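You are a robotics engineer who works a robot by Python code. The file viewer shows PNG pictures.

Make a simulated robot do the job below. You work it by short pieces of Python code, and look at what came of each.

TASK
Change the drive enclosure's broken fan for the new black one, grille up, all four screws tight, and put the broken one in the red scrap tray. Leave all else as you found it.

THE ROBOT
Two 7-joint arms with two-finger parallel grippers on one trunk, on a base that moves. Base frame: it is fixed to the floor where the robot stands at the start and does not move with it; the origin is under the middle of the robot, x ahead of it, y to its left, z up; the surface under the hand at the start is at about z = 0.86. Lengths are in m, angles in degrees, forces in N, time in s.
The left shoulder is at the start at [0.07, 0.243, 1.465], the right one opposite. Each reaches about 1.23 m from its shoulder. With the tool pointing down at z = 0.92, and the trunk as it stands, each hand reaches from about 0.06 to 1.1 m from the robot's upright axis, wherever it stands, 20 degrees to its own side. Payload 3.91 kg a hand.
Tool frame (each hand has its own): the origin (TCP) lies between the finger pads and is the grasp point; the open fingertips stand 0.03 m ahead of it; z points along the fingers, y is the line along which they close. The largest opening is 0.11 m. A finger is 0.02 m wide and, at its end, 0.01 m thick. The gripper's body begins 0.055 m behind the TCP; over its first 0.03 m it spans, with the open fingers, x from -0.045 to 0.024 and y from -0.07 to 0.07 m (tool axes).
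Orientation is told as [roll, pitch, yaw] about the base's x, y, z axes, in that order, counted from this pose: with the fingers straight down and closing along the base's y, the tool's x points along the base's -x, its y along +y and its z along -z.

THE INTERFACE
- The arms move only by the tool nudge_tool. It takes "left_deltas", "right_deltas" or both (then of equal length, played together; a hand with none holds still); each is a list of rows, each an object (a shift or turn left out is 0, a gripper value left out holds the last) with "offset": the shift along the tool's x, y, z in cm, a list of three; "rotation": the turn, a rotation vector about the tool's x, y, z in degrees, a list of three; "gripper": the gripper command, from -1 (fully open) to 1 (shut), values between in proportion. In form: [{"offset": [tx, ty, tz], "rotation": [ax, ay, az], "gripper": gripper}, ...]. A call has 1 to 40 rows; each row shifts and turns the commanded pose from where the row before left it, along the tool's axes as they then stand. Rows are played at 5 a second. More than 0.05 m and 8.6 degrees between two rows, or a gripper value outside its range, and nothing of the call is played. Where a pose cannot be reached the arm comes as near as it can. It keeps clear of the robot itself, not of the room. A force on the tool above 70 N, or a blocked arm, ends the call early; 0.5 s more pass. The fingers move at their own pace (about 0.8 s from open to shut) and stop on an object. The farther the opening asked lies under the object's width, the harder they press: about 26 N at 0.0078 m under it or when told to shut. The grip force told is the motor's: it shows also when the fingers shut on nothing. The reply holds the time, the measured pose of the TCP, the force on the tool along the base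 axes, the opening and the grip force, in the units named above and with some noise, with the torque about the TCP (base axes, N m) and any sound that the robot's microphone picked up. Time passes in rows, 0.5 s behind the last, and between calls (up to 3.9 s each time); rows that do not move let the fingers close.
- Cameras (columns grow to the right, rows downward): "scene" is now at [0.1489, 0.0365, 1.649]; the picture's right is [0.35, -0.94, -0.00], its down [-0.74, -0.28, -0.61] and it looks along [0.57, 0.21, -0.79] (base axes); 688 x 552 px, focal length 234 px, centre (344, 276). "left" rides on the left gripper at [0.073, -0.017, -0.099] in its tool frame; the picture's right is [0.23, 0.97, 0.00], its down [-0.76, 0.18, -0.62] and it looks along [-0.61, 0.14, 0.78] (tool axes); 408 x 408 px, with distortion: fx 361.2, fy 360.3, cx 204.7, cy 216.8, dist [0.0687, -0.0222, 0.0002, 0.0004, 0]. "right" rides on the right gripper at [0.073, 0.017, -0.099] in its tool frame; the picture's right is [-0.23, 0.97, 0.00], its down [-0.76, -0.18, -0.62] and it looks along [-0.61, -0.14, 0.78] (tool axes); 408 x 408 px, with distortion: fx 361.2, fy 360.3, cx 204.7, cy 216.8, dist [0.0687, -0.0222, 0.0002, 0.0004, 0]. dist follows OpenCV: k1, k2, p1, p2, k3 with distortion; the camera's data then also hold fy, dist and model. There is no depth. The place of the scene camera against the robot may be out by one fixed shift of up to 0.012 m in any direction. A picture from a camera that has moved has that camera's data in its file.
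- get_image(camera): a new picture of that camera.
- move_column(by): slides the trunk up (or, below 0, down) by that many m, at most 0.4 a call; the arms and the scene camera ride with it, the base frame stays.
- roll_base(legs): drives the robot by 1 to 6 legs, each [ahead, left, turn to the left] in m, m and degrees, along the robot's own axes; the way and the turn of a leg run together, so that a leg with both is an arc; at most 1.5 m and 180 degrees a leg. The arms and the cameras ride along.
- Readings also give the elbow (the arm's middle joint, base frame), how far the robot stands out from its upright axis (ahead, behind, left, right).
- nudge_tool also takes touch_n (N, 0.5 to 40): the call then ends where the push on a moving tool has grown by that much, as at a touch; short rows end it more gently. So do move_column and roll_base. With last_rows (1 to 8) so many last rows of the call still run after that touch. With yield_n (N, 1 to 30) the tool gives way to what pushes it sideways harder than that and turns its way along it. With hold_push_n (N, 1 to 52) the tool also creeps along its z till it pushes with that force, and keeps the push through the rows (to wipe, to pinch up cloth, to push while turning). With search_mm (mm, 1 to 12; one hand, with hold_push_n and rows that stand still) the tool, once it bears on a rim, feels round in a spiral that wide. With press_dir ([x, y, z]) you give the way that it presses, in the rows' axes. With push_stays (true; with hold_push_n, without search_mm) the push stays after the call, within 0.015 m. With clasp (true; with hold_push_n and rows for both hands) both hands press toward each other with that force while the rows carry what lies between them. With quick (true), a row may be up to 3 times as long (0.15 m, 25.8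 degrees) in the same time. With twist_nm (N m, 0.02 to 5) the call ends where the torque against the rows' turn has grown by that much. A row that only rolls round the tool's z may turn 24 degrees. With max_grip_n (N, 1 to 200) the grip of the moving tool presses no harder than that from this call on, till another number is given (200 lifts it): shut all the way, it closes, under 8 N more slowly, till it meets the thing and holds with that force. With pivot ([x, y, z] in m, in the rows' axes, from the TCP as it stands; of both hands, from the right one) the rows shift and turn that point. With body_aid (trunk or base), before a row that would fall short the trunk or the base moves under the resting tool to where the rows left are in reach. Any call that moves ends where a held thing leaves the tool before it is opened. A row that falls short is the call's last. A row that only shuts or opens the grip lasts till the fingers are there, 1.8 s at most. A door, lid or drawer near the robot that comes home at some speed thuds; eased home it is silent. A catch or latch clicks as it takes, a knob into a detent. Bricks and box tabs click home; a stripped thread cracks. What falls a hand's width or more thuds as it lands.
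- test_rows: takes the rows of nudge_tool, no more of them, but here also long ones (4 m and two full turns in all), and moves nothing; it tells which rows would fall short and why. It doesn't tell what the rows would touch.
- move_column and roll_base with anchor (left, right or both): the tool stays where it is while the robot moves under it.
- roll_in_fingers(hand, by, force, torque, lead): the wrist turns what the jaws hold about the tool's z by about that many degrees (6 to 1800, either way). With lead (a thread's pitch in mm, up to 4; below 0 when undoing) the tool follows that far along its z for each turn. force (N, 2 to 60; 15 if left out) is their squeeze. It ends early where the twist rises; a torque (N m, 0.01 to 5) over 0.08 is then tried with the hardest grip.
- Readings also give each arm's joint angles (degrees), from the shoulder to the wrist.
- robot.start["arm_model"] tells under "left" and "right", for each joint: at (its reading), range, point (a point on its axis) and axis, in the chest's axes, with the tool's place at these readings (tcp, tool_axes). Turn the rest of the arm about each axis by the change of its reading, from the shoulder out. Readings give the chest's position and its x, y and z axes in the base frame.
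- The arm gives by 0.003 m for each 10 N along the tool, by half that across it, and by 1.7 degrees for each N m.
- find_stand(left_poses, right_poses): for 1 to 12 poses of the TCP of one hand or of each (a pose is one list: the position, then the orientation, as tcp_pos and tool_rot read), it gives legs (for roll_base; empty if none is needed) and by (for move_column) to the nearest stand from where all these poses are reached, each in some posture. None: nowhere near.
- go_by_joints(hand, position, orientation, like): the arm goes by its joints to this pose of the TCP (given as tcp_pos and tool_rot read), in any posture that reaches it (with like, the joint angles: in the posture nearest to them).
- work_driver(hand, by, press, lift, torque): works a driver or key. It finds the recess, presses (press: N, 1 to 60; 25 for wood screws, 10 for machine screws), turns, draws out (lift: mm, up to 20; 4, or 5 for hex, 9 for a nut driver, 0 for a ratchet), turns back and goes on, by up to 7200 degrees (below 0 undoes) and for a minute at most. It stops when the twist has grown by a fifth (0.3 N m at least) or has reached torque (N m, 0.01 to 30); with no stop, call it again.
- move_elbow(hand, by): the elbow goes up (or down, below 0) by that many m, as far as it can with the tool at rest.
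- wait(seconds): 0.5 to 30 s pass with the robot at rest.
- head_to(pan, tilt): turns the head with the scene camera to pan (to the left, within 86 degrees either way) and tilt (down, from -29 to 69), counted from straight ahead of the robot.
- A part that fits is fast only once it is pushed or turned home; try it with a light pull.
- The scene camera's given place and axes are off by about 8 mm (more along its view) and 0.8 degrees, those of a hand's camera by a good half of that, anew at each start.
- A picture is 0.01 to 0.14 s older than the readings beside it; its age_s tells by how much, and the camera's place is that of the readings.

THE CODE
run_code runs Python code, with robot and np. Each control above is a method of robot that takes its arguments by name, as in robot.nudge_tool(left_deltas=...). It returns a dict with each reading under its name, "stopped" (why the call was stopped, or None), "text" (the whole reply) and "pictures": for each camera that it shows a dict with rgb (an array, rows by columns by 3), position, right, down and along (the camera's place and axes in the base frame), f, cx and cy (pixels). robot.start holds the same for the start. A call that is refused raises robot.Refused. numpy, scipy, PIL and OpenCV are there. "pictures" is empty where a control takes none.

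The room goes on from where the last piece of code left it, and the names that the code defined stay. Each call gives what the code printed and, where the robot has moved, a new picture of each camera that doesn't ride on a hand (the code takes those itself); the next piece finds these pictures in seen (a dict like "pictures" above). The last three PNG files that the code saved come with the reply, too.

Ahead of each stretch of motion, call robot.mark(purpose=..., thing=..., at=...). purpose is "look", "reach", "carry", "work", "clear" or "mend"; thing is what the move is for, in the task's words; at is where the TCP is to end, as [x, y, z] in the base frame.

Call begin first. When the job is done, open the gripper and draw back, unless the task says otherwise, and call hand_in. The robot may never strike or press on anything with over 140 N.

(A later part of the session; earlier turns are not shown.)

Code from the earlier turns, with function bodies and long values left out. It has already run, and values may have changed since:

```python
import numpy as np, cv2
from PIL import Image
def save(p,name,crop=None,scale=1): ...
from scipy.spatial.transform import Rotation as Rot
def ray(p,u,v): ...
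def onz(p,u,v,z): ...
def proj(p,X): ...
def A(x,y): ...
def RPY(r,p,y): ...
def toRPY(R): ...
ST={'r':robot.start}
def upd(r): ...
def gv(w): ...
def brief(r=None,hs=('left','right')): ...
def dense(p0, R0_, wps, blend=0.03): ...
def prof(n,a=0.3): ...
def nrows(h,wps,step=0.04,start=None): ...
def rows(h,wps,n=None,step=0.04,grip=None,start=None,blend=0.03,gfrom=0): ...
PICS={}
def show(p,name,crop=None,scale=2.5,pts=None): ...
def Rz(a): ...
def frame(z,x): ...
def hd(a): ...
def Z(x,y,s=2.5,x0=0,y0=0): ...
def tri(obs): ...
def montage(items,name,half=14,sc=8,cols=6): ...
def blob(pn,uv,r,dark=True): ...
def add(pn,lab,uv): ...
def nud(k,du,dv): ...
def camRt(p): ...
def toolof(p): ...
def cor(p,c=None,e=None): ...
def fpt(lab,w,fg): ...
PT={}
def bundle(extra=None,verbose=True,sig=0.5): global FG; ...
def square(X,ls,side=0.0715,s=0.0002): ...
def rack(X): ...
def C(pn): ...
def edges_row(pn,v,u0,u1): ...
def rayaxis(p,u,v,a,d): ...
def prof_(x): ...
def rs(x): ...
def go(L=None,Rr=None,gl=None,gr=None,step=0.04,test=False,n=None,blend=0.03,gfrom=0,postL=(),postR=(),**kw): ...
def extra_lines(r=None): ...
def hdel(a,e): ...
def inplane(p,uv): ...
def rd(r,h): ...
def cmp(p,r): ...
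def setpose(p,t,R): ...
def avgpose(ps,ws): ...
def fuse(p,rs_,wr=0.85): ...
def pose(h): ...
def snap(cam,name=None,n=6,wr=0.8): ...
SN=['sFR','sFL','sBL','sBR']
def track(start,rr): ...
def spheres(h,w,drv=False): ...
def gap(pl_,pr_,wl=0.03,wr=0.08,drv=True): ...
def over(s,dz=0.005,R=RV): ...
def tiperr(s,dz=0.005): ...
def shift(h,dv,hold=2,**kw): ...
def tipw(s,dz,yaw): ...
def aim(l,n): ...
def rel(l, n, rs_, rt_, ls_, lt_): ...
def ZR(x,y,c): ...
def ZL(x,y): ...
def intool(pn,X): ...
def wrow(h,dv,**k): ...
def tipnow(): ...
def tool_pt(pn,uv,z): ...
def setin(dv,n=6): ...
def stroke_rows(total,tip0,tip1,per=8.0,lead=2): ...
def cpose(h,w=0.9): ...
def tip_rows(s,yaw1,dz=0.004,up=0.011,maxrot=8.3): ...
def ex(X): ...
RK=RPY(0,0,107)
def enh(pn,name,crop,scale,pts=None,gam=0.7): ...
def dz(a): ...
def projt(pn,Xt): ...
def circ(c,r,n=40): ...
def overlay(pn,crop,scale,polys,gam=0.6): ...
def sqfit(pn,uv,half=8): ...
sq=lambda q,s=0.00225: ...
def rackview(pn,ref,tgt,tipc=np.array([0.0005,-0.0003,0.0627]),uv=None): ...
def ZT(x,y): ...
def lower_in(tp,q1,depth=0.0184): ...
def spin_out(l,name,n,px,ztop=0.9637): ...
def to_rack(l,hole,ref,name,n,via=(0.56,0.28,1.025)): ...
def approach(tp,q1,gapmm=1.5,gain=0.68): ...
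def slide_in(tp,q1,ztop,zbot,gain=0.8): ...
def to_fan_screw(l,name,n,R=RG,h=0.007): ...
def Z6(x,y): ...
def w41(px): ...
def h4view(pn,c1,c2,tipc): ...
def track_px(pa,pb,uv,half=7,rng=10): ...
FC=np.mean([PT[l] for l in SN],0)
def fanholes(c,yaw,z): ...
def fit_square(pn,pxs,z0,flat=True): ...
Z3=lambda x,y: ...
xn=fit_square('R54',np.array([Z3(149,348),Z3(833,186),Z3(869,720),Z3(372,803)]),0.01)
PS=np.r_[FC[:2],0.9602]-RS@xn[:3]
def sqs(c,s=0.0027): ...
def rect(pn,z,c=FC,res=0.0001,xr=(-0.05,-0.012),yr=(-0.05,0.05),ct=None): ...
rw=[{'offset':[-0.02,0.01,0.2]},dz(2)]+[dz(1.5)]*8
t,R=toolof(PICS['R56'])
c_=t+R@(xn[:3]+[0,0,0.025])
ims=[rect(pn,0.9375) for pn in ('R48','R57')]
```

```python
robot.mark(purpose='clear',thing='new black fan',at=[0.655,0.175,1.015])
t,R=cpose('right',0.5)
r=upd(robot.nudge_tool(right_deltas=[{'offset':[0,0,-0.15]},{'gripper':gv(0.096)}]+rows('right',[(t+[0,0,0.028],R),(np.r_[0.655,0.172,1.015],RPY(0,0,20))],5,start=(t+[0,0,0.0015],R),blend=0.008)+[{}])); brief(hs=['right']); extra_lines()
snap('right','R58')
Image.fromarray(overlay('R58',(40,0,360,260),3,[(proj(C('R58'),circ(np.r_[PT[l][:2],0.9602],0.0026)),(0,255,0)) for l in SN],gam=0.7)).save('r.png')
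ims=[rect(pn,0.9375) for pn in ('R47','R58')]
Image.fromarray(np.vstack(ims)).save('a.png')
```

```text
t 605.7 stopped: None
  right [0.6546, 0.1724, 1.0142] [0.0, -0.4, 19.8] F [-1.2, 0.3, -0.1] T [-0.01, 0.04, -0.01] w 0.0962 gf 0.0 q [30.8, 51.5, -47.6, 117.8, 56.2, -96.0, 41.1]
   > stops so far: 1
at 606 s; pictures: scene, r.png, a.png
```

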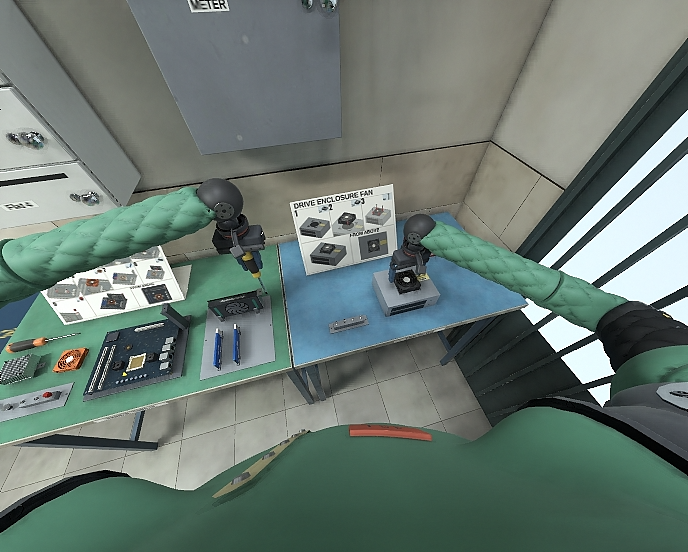

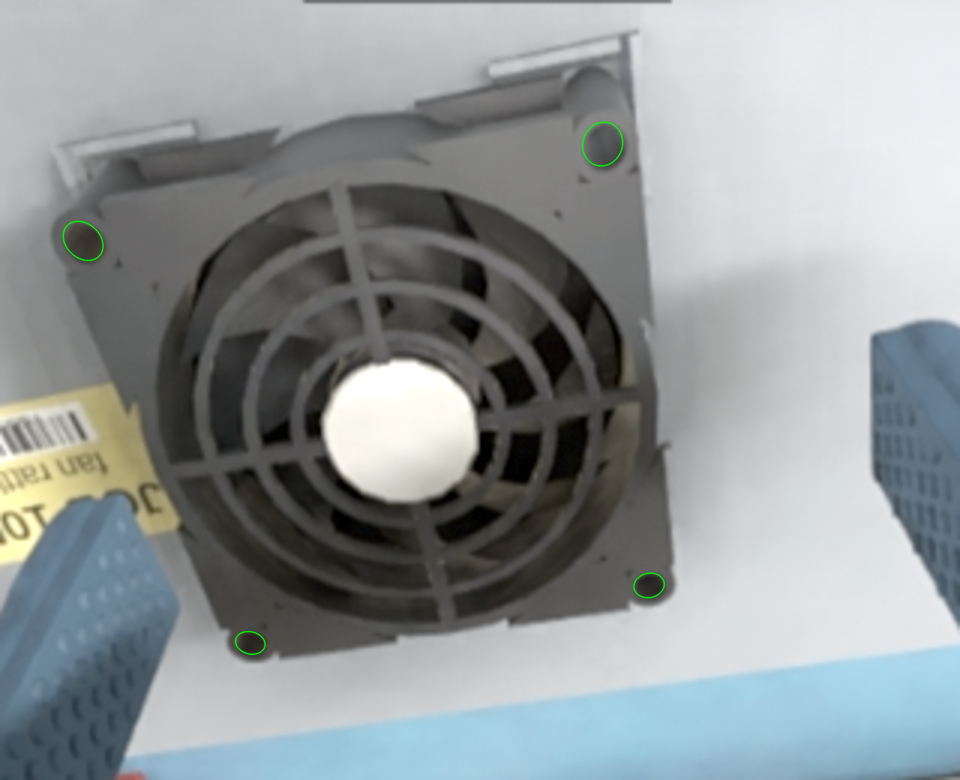

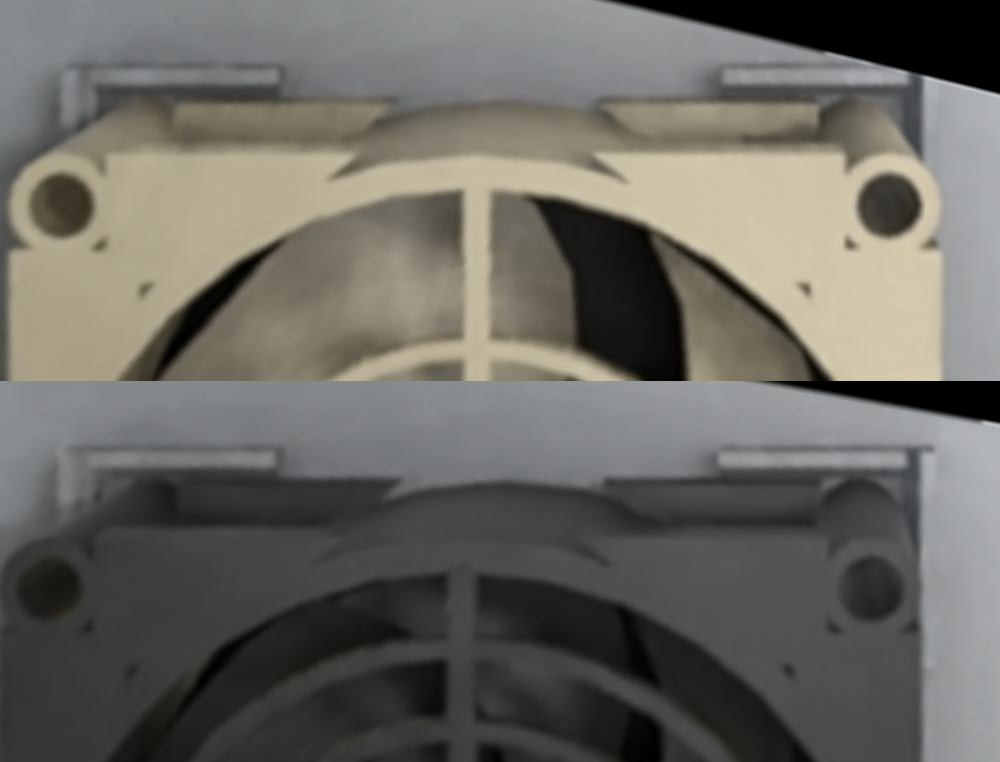

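```python
def to_rack_screw(hole,n,first=False):
    t,R_=cpose('right',0); pg=np.r_[PT[hole][:2],0.9385]
    robot.mark(purpose='reach',thing='screw in the rack',at=[pg[0],pg[1],0.9305])
    y0=toRPY(R_)[2]
    Rw=([] if first else [(np.r_[t[:2],1.012],RPY(0,0,y0+3))])+[(np.r_[0.565,0.29,1.005],RPY(0,0,y0+0.7*(107-y0))),(pg+[0,0,0.022],RK),(pg,RK)]
    rw=rows('right',Rw,step=0.043,blend=0.02,start=(t,R_),grip=gv(0.018))+[{},{}]
    r=upd(robot.nudge_tool(right_deltas=rw)); brief(hs=['right']); extra_lines(); print(pg,len(rw))
    pn='R%d'%n; snap('right',pn); t,R_=pose('right'); q=R_.T@(np.r_[PT[hole][:2],0.9037]-t); print('predicted',q)
    Image.fromarray(overlay(pn,(165,115,245,195),12,[(projt(pn,circ(q,0.003)),(0,255,0))],gam=0.8)).save('a.png')
to_rack_screw('h4',59,True)
```

```text
t 610.2 stopped: None
  right [0.5368, 0.3225, 0.9381] [-0.1, -0.1, 106.9] F [-0.5, 0.3, -0.5] T [0.01, -0.04, -0.02] w 0.0178 gf 0.1 q [38.2, 42.3, -71.7, 120.9, 48.4, -91.6, -25.5]
   > stops so far: 1
[0.5379 0.3238 0.9385] 19
predicted [-0.0008 -0.0013  0.0344]
at 610 s; pictures: scene, a.png
```

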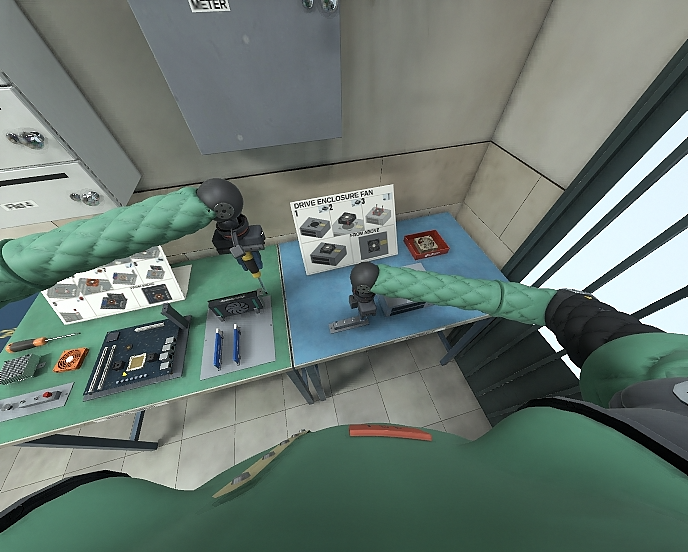

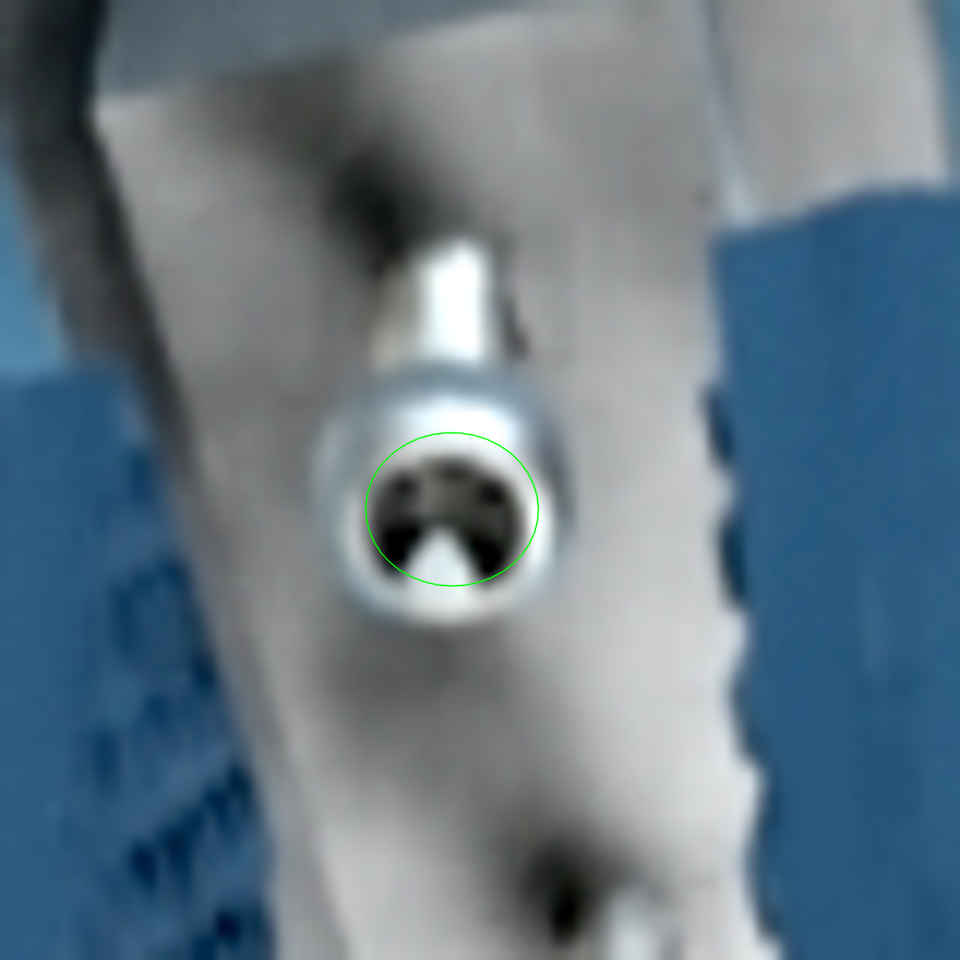

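```python
def pick_screw(n,px):
    pn='R%d'%n; t,R=toolof(PICS[pn]); q=tool_pt(pn,Z(*px,12,165,115),t[2]-0.9037); print('seen',q)
    t,R=pose('right'); s=t+R@(q-[0.0002,-0.0003,0]); tg=np.r_[t[:2]+(s[:2]-t[:2])*0.75,0.9310]
    r=go(Rr=[(tg,RK)],n=3,gr=gv(0.014),postR=[{'gripper':1},{}]); brief(hs=['right']); extra_lines()
    snap('right',pn+'b'); return r
def to_fan_hole(l,name,n,hover=0.006):
    t,R=pose('right'); top=np.r_[t[:2],t[2]+0.026]; L_=t[2]-0.8672; print('L',L_)
    pe=np.r_[PT[l][:2],0.9602+L_+hover]
    up=rows('right',[(top,R)],5)
    rw=up[:-1]; st=track((t,R),rw)[-1]
    rw+=rows('right',[(top+[0,0,0.02],R),(np.r_[0.555,0.29,1.04],RK),(pe+[0,0,0.012],RK),(pe,RK)],start=st,step=0.032,blend=0.02)+[{},{}]
    robot.mark(purpose='carry',thing=name,at=list(pe))
    r=upd(robot.nudge_tool(right_deltas=rw)); brief(hs=['right']); extra_lines(); print(pe,len(rw))
    holeview(l,n,L_); return L_
def holeview(l,n,L_,tipc=None,q1=None):
    pn='R%d'%n; snap('right',pn); t,R=toolof(PICS[pn]); q=R.T@(np.r_[PT[l][:2],0.9602]-t) if q1 is None else q1; print('hole predicted',q)
    tipc=np.array([0.0003,-0.0003,L_]) if tipc is None else tipc
    pol=[(projt(pn,circ(q,0.0026)),(255,0,0)),(projt(pn,circ(tipc,0.002)),(0,255,0))]
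    Image.fromarray(np.hstack([overlay(pn,(185,105,225,170),14,pol),overlay(pn,(185,105,225,170),14,[],gam=0.5)])).save('a.png')
r=pick_screw(59,(447,527))
if 0.006<r['right_grip_width']<0.009: L_=to_fan_hole('sFL','screw, into the front-left hole',60)
```

```text
seen [-0.0014 -0.0016  0.0344]
t 611.8 stopped: None
  right [0.5391, 0.3236, 0.9315] [0.1, -0.1, 107.5] F [-0.1, -0.1, -0.2] T [0.02, -0.05, 0.01] w 0.0073 gf 26.3 q [38.0, 42.0, -72.0, 120.1, 48.1, -91.1, -26.2]
   > stops so far: 1
L 0.06430000000000002
t 615.9 stopped: None
  right [0.6155, 0.1824, 1.031] [-0.5, 0.5, 106.9] F [-0.3, -0.2, 0.5] T [0.01, 0.0, 0.02] w 0.0073 gf 25.8 q [42.4, 57.2, -63.6, 123.1, 60.7, -90.0, -37.0]
   > stops so far: 1
[0.6172 0.182  1.0305] 17
hole predicted [ 0.0003 -0.001   0.0706]
at 616 s; pictures: scene, a.png
```

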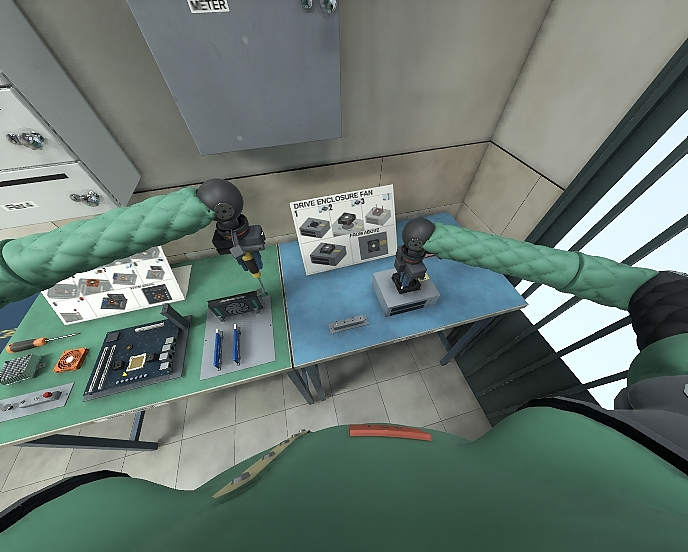

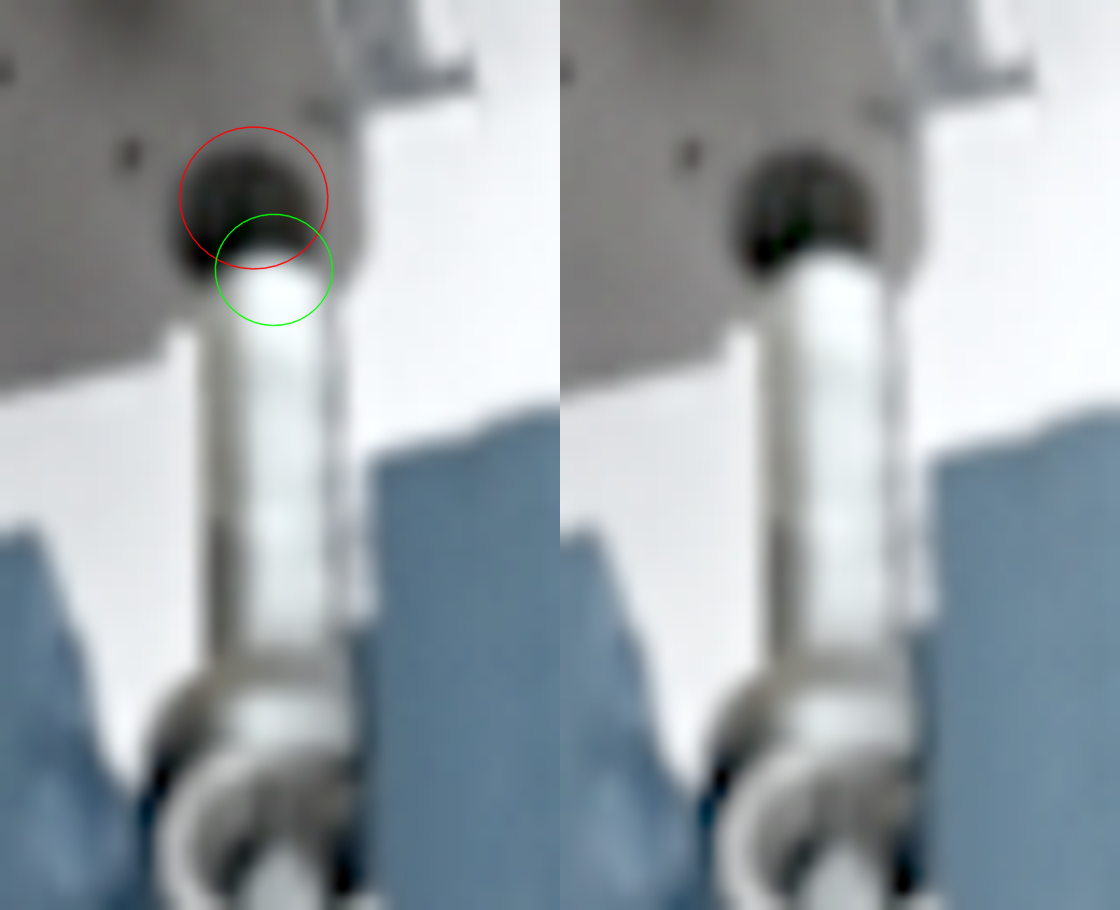

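```python
def ZH(x,y): return Z(x,y,14,185,105)
def meas(n,hpx,tpx,L_):
    pn='R%d'%n; t,R=toolof(PICS[pn]); q1=tool_pt(pn,ZH(*hpx),t[2]-0.9602); tp=tool_pt(pn,ZH(*tpx),L_); print('hole',q1,'tip',tp,'diff',q1-tp); return tp,q1
def line_up(tp,q1,gap_=0.002,gain=0.75):
    t,R=pose('right'); tw=t+R@tp; hw=t+R@q1; RV_=RPY(0,0,toRPY(R)[2])
    RV_=Rot.from_rotvec(0.6*Rot.from_matrix(RV_@R.T).as_rotvec()).as_matrix()@R
    tg=np.r_[tw[:2]+gain*(hw[:2]-tw[:2]),hw[2]+gap_]-RV_@tp
    r=go(Rr=[(tg,RV_)],n=2,postR=[{}]); brief(hs=['right'])
L_=0.0635; tp,q1=meas(60,(243,217),(268,312),L_)
line_up(tp,q1); holeview('sFL',61,L_,tp)
```

```text
hole [-0.0003 -0.0015  0.0706] tip [-0.0008 -0.0007  0.0635] diff [ 0.0005 -0.0008  0.0071]
t 616.6 stopped: None
  right [0.6153, 0.1816, 1.0252] [0.1, 0.2, 107.0] F [0.2, 0.5, -0.3] T [0.01, -0.01, -0.02] w 0.0073 gf 25.9 q [42.2, 57.0, -63.8, 122.5, 60.9, -89.8, -37.4]
hole predicted [-0.0002 -0.0018  0.0647]
at 617 s; pictures: scene, a.png
```

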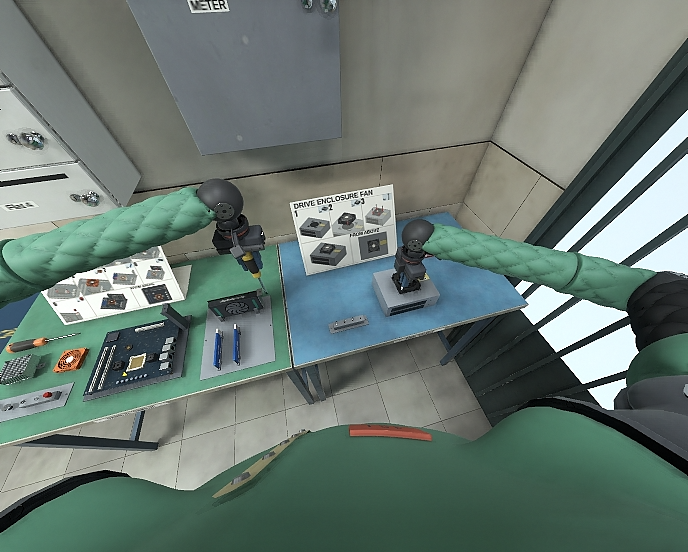

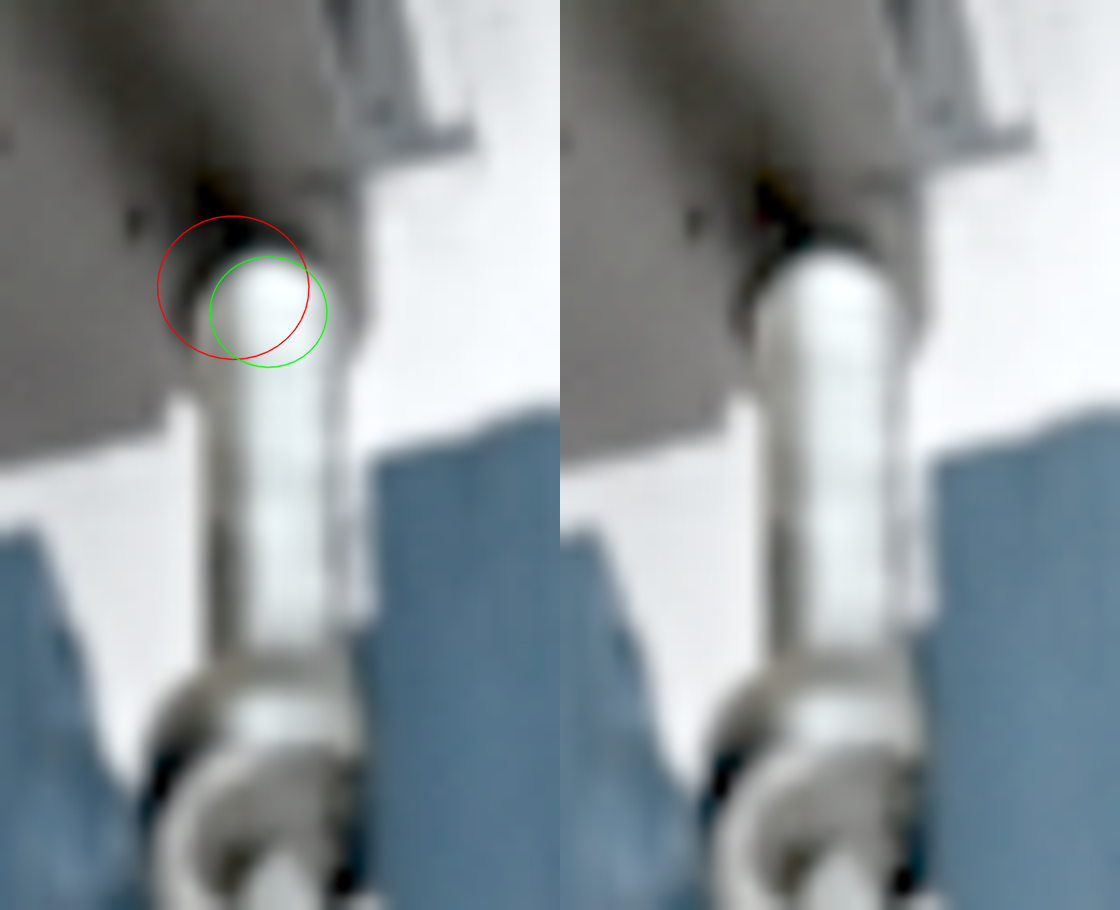

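```python
tp,q1=meas(61,(250,291),(268,312),L_)
def drop_in(tp,q1,gain=0.7):
    d_=(q1-tp)*100*gain; g_=(q1[2]-tp[2])*1000
    rw=[{'offset':[d_[0],d_[1],0.03]}]+[dz((g_+2.7)/3)]*3+[dz(4)]*5+[dz(1.5)]*9
    r=upd(robot.nudge_tool(right_deltas=rw,touch_n=3)); brief(hs=['right']); extra_lines(); print('tip z',r['right_tcp_pos'][2]-tp[2])
drop_in(tp,q1)
snap('right','R62'); Image.fromarray(overlay('R62',(165,105,245,195),10,[],gam=0.6)).save('a.png')
```

```text
hole [-0.0004 -0.0013  0.0647] tip [-0.0008 -0.0007  0.0635] diff [ 0.0003 -0.0006  0.0012]
t 620.0 stopped: stopped in row 15 (right hand): the force on the tool changed by as much as was asked; the commanded pose now lies on the row's line, as far along as the tool got
  right [0.6182, 0.1818, 0.9961] [0.0, 0.2, 107.0] F [-0.3, 0.6, -1.3] T [0.01, 0.01, 0.0] w 0.0073 gf 25.9 q [40.6, 56.4, -64.7, 120.5, 58.8, -87.7, -38.2]
   > stops so far: 1
   > stopped in row 15 (right hand): the force on the tool changed by as much as was asked; the commanded pose now lies on the row's line, as far along as the tool got
tip z 0.9326
at 620 s; pictures: scene, a.png
```

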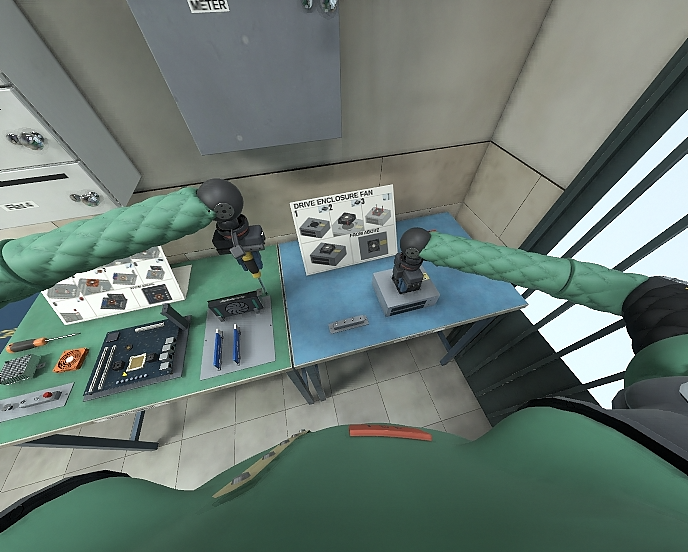

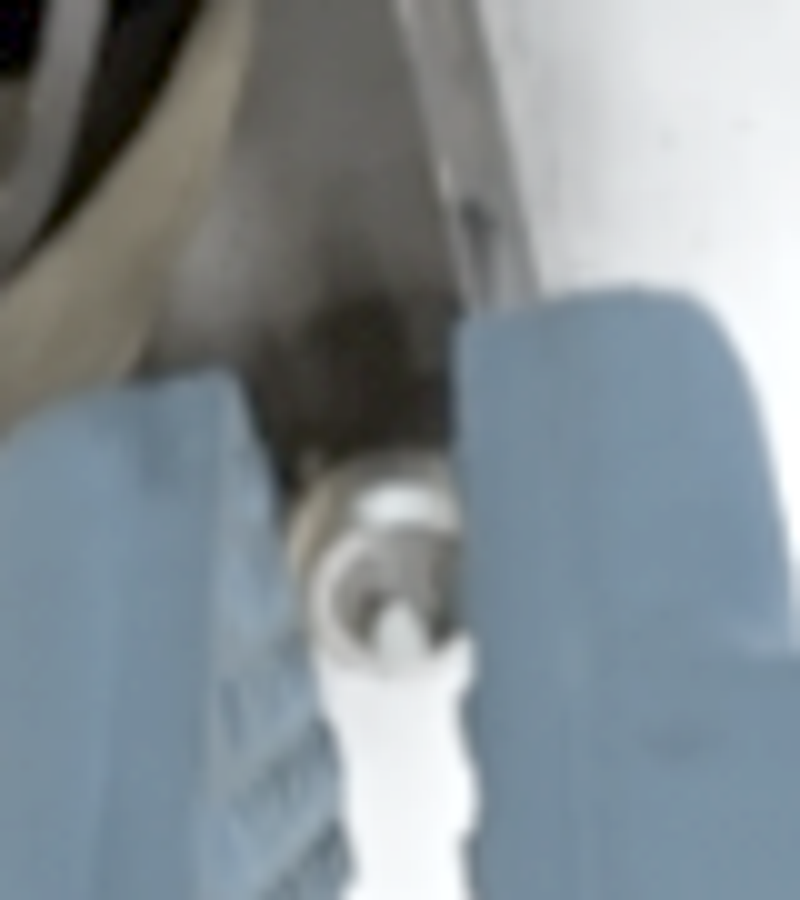

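```python
robot.mark(purpose='work',thing='front-left screw, spin in',at=list(PT['sFL']+[0,0,0.028]))
rw=[{},{'rotation':[0,0,6]}]+[{'rotation':[0,0,14]}]*12+[{'rotation':[0,0,6]}]
r=upd(robot.nudge_tool(right_deltas=rw,hold_push_n=3,twist_nm=0.12,pivot=[-0.0006,-0.0003,0.028])); brief(hs=['right']); extra_lines()
snap('right','R63'); Image.fromarray(overlay('R63',(165,105,245,195),10,[],gam=0.6)).save('a.png')
```

```text
t 623.5 stopped: None
  right [0.6179, 0.1831, 0.9944] [0.0, -0.1, -73.2] F [0.0, 0.4, 0.7] T [0.0, 0.04, 0.01] w 0.0073 gf 25.9 q [17.0, 42.7, -33.1, 120.5, 46.4, -104.9, 128.7]
   > stops so far: 1
at 623 s; pictures: scene, a.png
```

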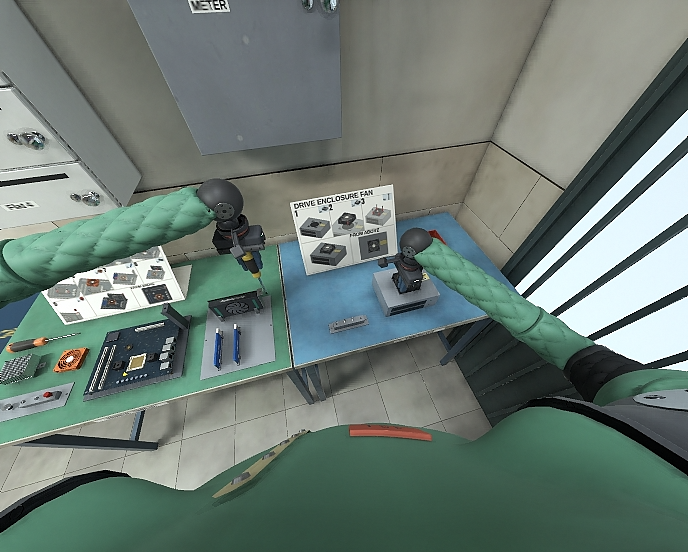

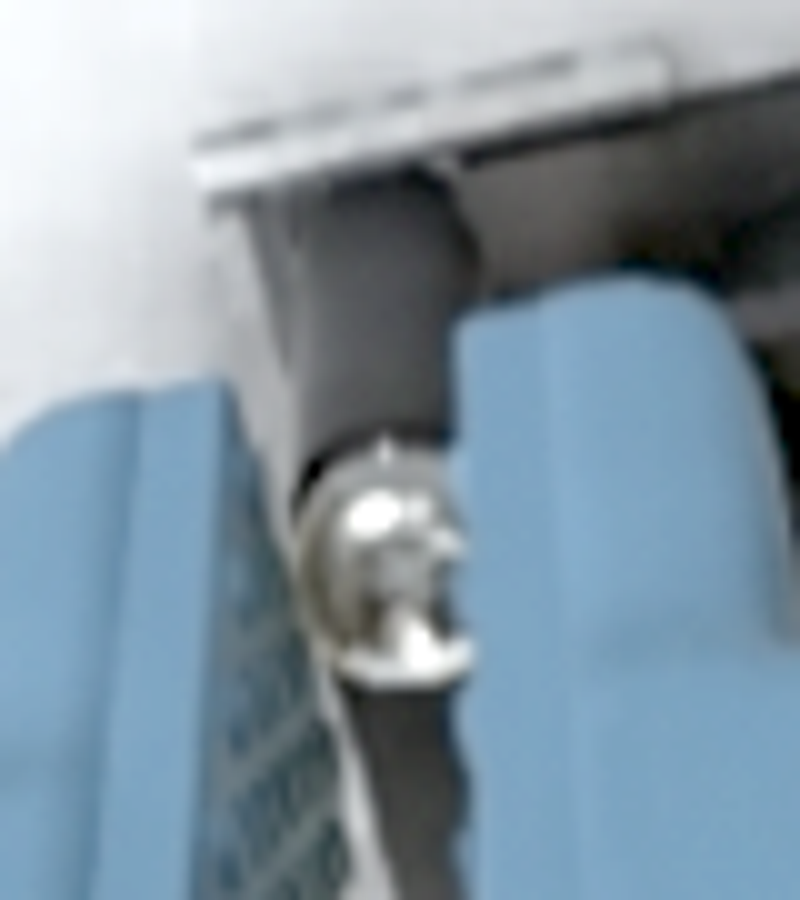

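```python
r=upd(robot.roll_in_fingers(hand='right',by=1440,force=15,lead=0.7)); brief(hs=['right']); extra_lines()
snap('right','R64'); Image.fromarray(overlay('R64',(165,105,245,195),10,[],gam=0.6)).save('a.png')
```

```text
t 683.4 stopped: None
  right [0.6183, 0.1782, 0.9922] [-0.4, 0.4, -131.9] F [0.4, -1.1, 0.6] T [-0.01, 0.02, -0.01] w 0.0148 gf 0.1 q [8.2, 28.5, -17.0, 120.2, 33.5, -115.2, 172.8]
   > stops so far: 1
   > fingers rolled: 930.0
   > strokes: 7
at 683 s; pictures: scene, a.png
```

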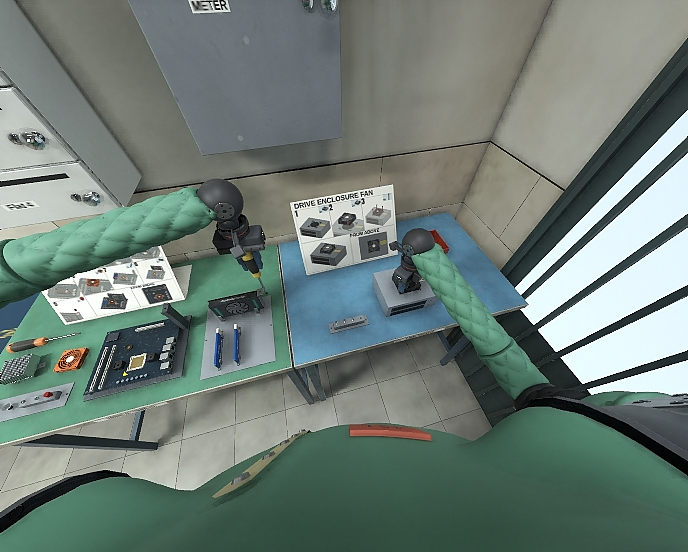

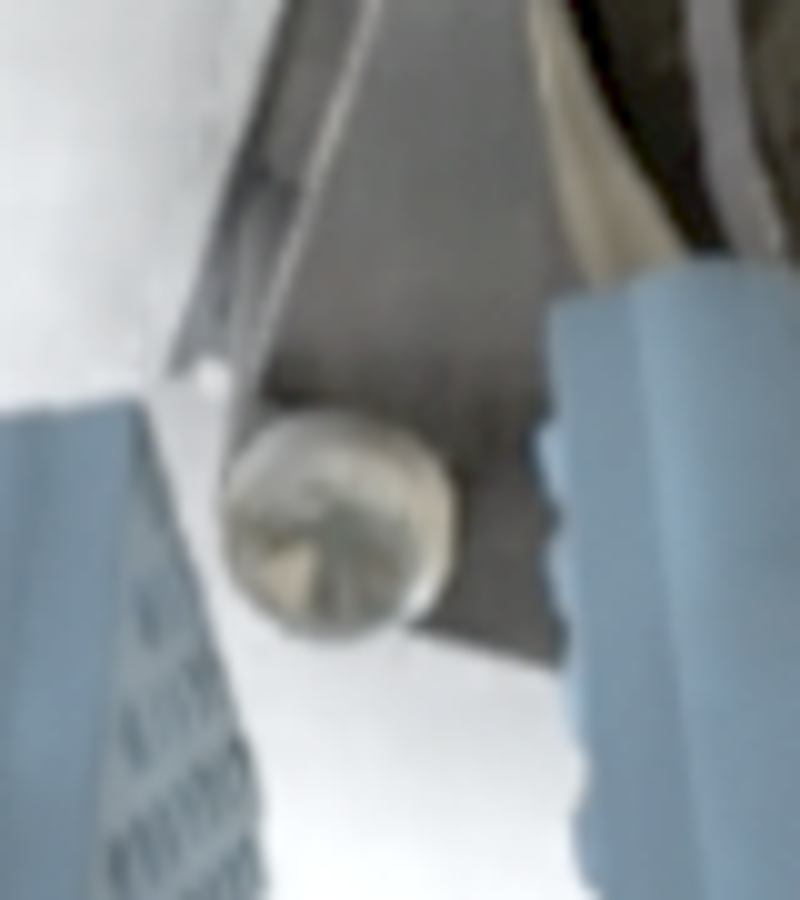

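```python
def ZA(x,y): return Z(x,y,10,165,105)
def head_height(pn,e1,e2,hpx,l,Zf=ZA):
    p=cor(PICS[pn]); cen=np.r_[FC[:2],0.9602]; rel_=PT[l]-FC
    sx,sy=np.sign(rel_@hd(16.9)),np.sign(rel_@hd(106.9)); X=[];Y=[]
    for px in e1+e2:
        w=onz(p,*Zf(*px),0.9602)-cen; a,b=w@hd(16.9),w@hd(106.9)
        (X if abs(abs(a)-0.04)<abs(abs(b)-0.04) else Y).append((a,b))
    hx=np.mean([a for a,b in X])-sx*0.00425; hy=np.mean([b for a,b in Y])-sy*0.00425
    h=cen+hx*hd(16.9)+hy*hd(106.9); print(np.round(X,4),np.round(Y,4))
    o,dd=ray(p,*Zf(*hpx)); s=((h-o)[:2]@dd[:2])/(dd[:2]@dd[:2]); P_=o+s*dd; return P_[2]-0.9602,np.linalg.norm((P_-h)[:2])
print(head_height('R64',[(262,365),(380,0)],[(450,639),(550,663)],(335,555),'sFL'))
print(r['right_elbow'])
t,R=pose('right'); print(tool_pt('R64',ZA(335,555),0.027),R.T@(PT['sFL']-t))
```

```text
[[-0.04    0.0287]
 [-0.0397  0.0243]] [[-0.0305  0.0397]
 [-0.0151  0.0398]]
(np.float64(0.004163230889677627), np.float64(0.0005253337561635398))
[0.2456, -0.1115, 0.9952]
[ 0.0022 -0.0023  0.027 ] [ 0.0019 -0.0031  0.0288]
at 683 s; pictures: none, as the robot has not moved
```

```python
def rollrows(total,per=22,dzmm=0):
    n=int(np.ceil(abs(total)/per/0.85)); u=np.diff(np.r_[0,prof(n,0.15)]); return [{'rotation':[0,0,float(total*x)]} for x in u]
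def yaw_now(h='right'):
    y=toRPY(pose(h)[1])[2]; q7=ST['r'][h+'_joint angles'][6]
    ref=(70-q7) if h=='right' else (q7-80)
    return y+360*np.round((ref-y)/360)
def wind_back(l,z,yaw1=185):
    t,R=cpose('right',0); y0=yaw_now(); tg=np.r_[PT[l][:2],z]
    rw=rows('right',[(tg,RPY(0,0,y0+9))],2,start=(t,R))
    if ST['r']['right_grip_width']<0.012: rw=[{'gripper':gv(0.016)}]+rw
    rw+=rollrows(-(yaw1-y0-9))
    r=upd(robot.nudge_tool(right_deltas=rw)); brief(hs=['right']); t,R=pose('right'); e=R.T@(tg-t); print('off',e); return e
def finger_turn(e,deg=255,tw=0.06):
    rw=[{'offset':[float(e[0]*60),float(e[1]*60),float(e[2]*60)],'gripper':1},{'gripper':1}]+rollrows(deg,per=18)
    r=upd(robot.nudge_tool(right_deltas=rw,max_grip_n=18,twist_nm=tw)); brief(hs=['right']); extra_lines(); return r
e=wind_back('sFL',0.9910)
snap('right','R65'); Image.fromarray(overlay('R65',(165,105,245,195),10,[],gam=0.6)).save('a.png')
```

```text
t 687.8 stopped: None
  right [0.6167, 0.1821, 0.9916] [-0.2, -0.6, -175.1] F [-1.0, -0.3, -0.4] T [-0.01, 0.04, -0.02] w 0.0148 gf 0.0 q [46.2, 57.5, -72.0, 120.1, 60.8, -84.2, -114.5]
off [0.0005 0.0001 0.0006]
at 688 s; pictures: scene, a.png
```

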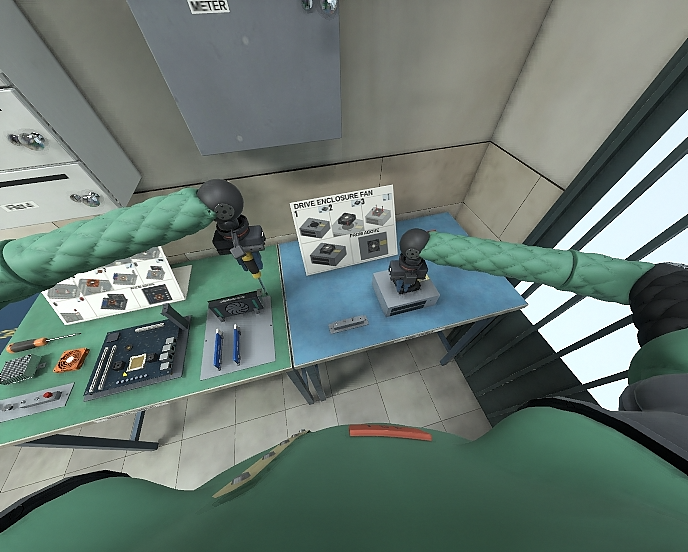

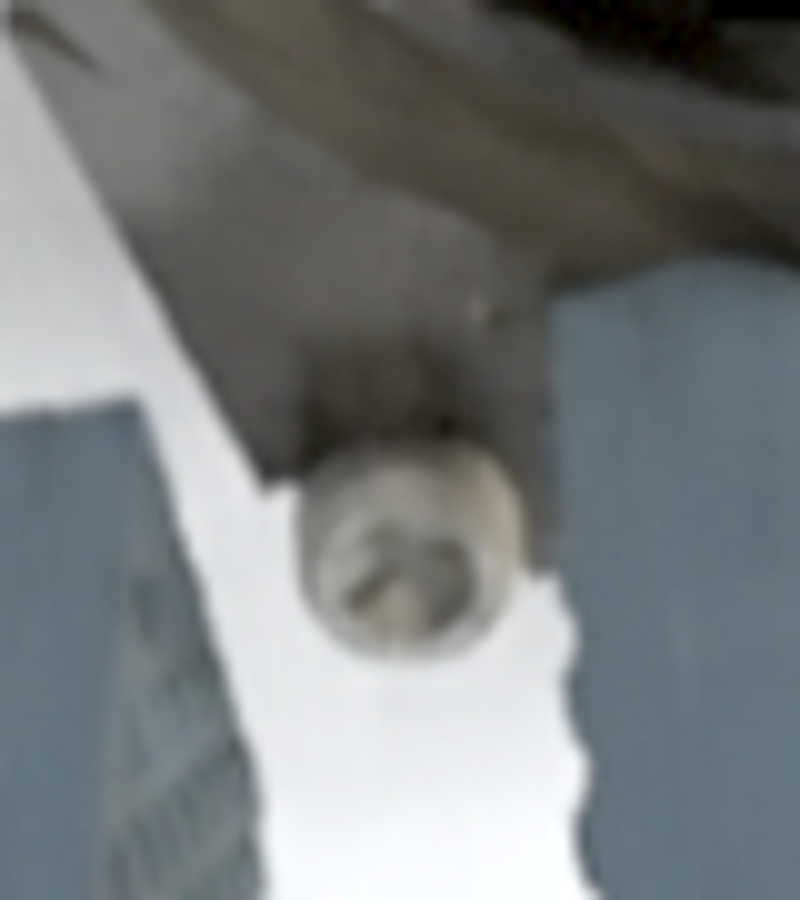

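```python
r=finger_turn(e)
snap('right','R66'); Image.fromarray(overlay('R66',(165,105,245,195),10,[],gam=0.6)).save('a.png')
```

```text
t 692.6 stopped: None
  right [0.617, 0.1817, 0.9912] [0.0, 0.1, -70.3] F [2.6, 0.9, -0.5] T [-0.02, -0.08, 0.01] w 0.0077 gf 20.9 q [17.6, 43.7, -34.3, 120.3, 47.2, -103.7, 126.5]
   > stops so far: 1
at 693 s; pictures: scene, a.png
```

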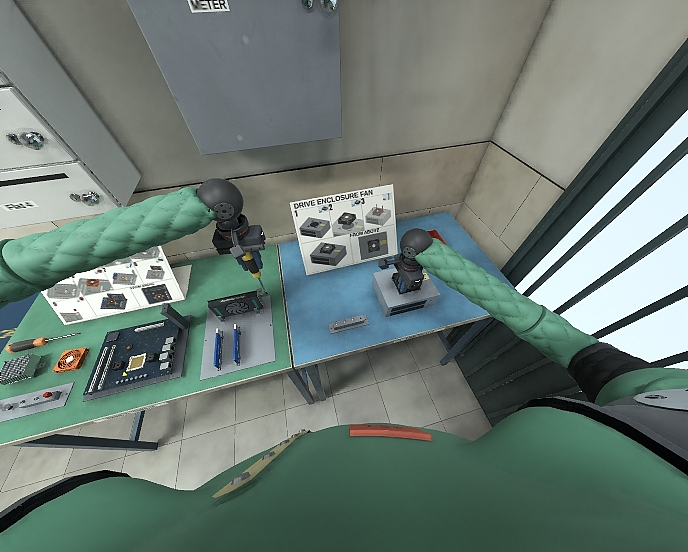

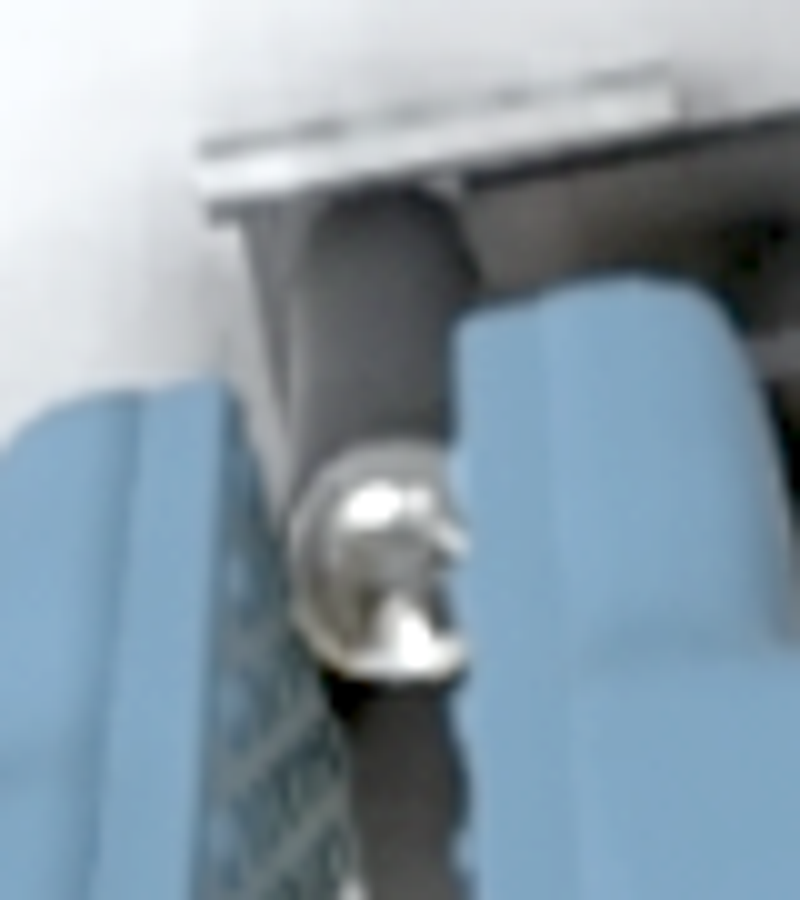

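```python
e=wind_back('sFL',0.9906)
r=finger_turn(e); print('yaw',yaw_now())
snap('right','R67'); Image.fromarray(overlay('R67',(165,105,245,195),10,[],gam=0.6)).save('a.png')
```

```text
t 696.6 stopped: None
  right [0.6186, 0.1823, 0.9908] [0.3, -0.4, -174.5] F [0.0, -0.4, 0.6] T [0.0, 0.05, -0.02] w 0.0156 gf 0.1 q [48.4, 57.6, -74.6, 120.1, 61.0, -83.5, -114.4]
off [-0.0014  0.0002  0.0002]
t 700.5 stopped: stopped in row 11 (right hand): the torque grew by the amount asked; the commanded pose is now the measured one
  right [0.6171, 0.1818, 0.9903] [0.1, 0.1, 75.6] F [-1.7, 0.7, 0.6] T [0.0, -0.01, 0.02] w 0.0082 gf 18.9 q [36.6, 55.1, -60.1, 120.2, 57.5, -89.6, -8.3]
   > stops so far: 1
   > stopped in row 11 (right hand): the torque grew by the amount asked; the commanded pose is now the measured one
yaw 75.6
at 700 s; pictures: scene, a.png
```

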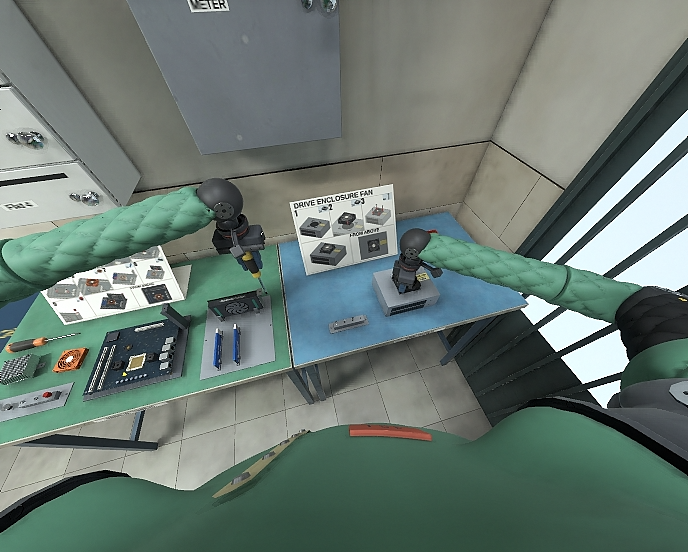

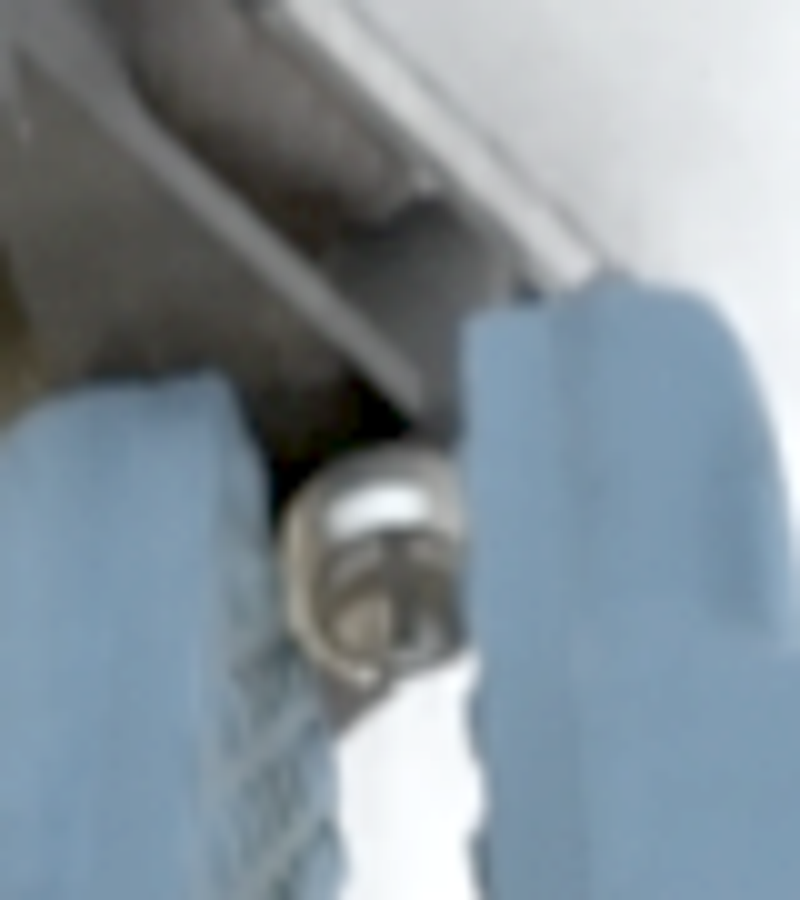

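```python
def release_and_fetch(hole,n):
    t,R_=cpose('right',0); pg=np.r_[PT[hole][:2],0.9385]; y0=yaw_now()
    robot.mark(purpose='reach',thing='screw in the rack',at=[pg[0],pg[1],0.9305])
    Rw=[(np.r_[t[:2],1.014],RPY(0,0,y0+np.clip(107-y0,-3,3))),(np.r_[0.565,0.29,1.008],RPY(0,0,y0+0.7*(107-y0))),(pg+[0,0,0.022],RK),(pg,RK)]
    rw=[{'gripper':gv(0.018)}]+rows('right',Rw,step=0.036,blend=0.015,start=(t,R_))+[{},{}]
    r=upd(robot.nudge_tool(right_deltas=rw,max_grip_n=200)); brief(hs=['right']); extra_lines(); print(pg,len(rw))
    pn='R%d'%n; snap('right',pn); t,R_=pose('right'); q=R_.T@(np.r_[PT[hole][:2],0.9037]-t); print('predicted',q)
    Image.fromarray(overlay(pn,(165,115,245,195),12,[(projt(pn,circ(q,0.003)),(0,255,0))],gam=0.8)).save('a.png')
release_and_fetch('h3',68)
```

```text
t 703.6 stopped: None
  right [0.5286, 0.353, 0.9393] [0.0, 0.0, 107.2] F [-0.8, -0.1, 0.5] T [0.02, -0.02, 0.03] w 0.0182 gf 0.2 q [38.7, 38.8, -72.7, 120.1, 47.9, -93.4, -23.6]
   > stops so far: 1
[0.5291 0.3526 0.9385] 14
predicted [ 0.0006 -0.0004  0.0356]
at 704 s; pictures: scene, a.png
```

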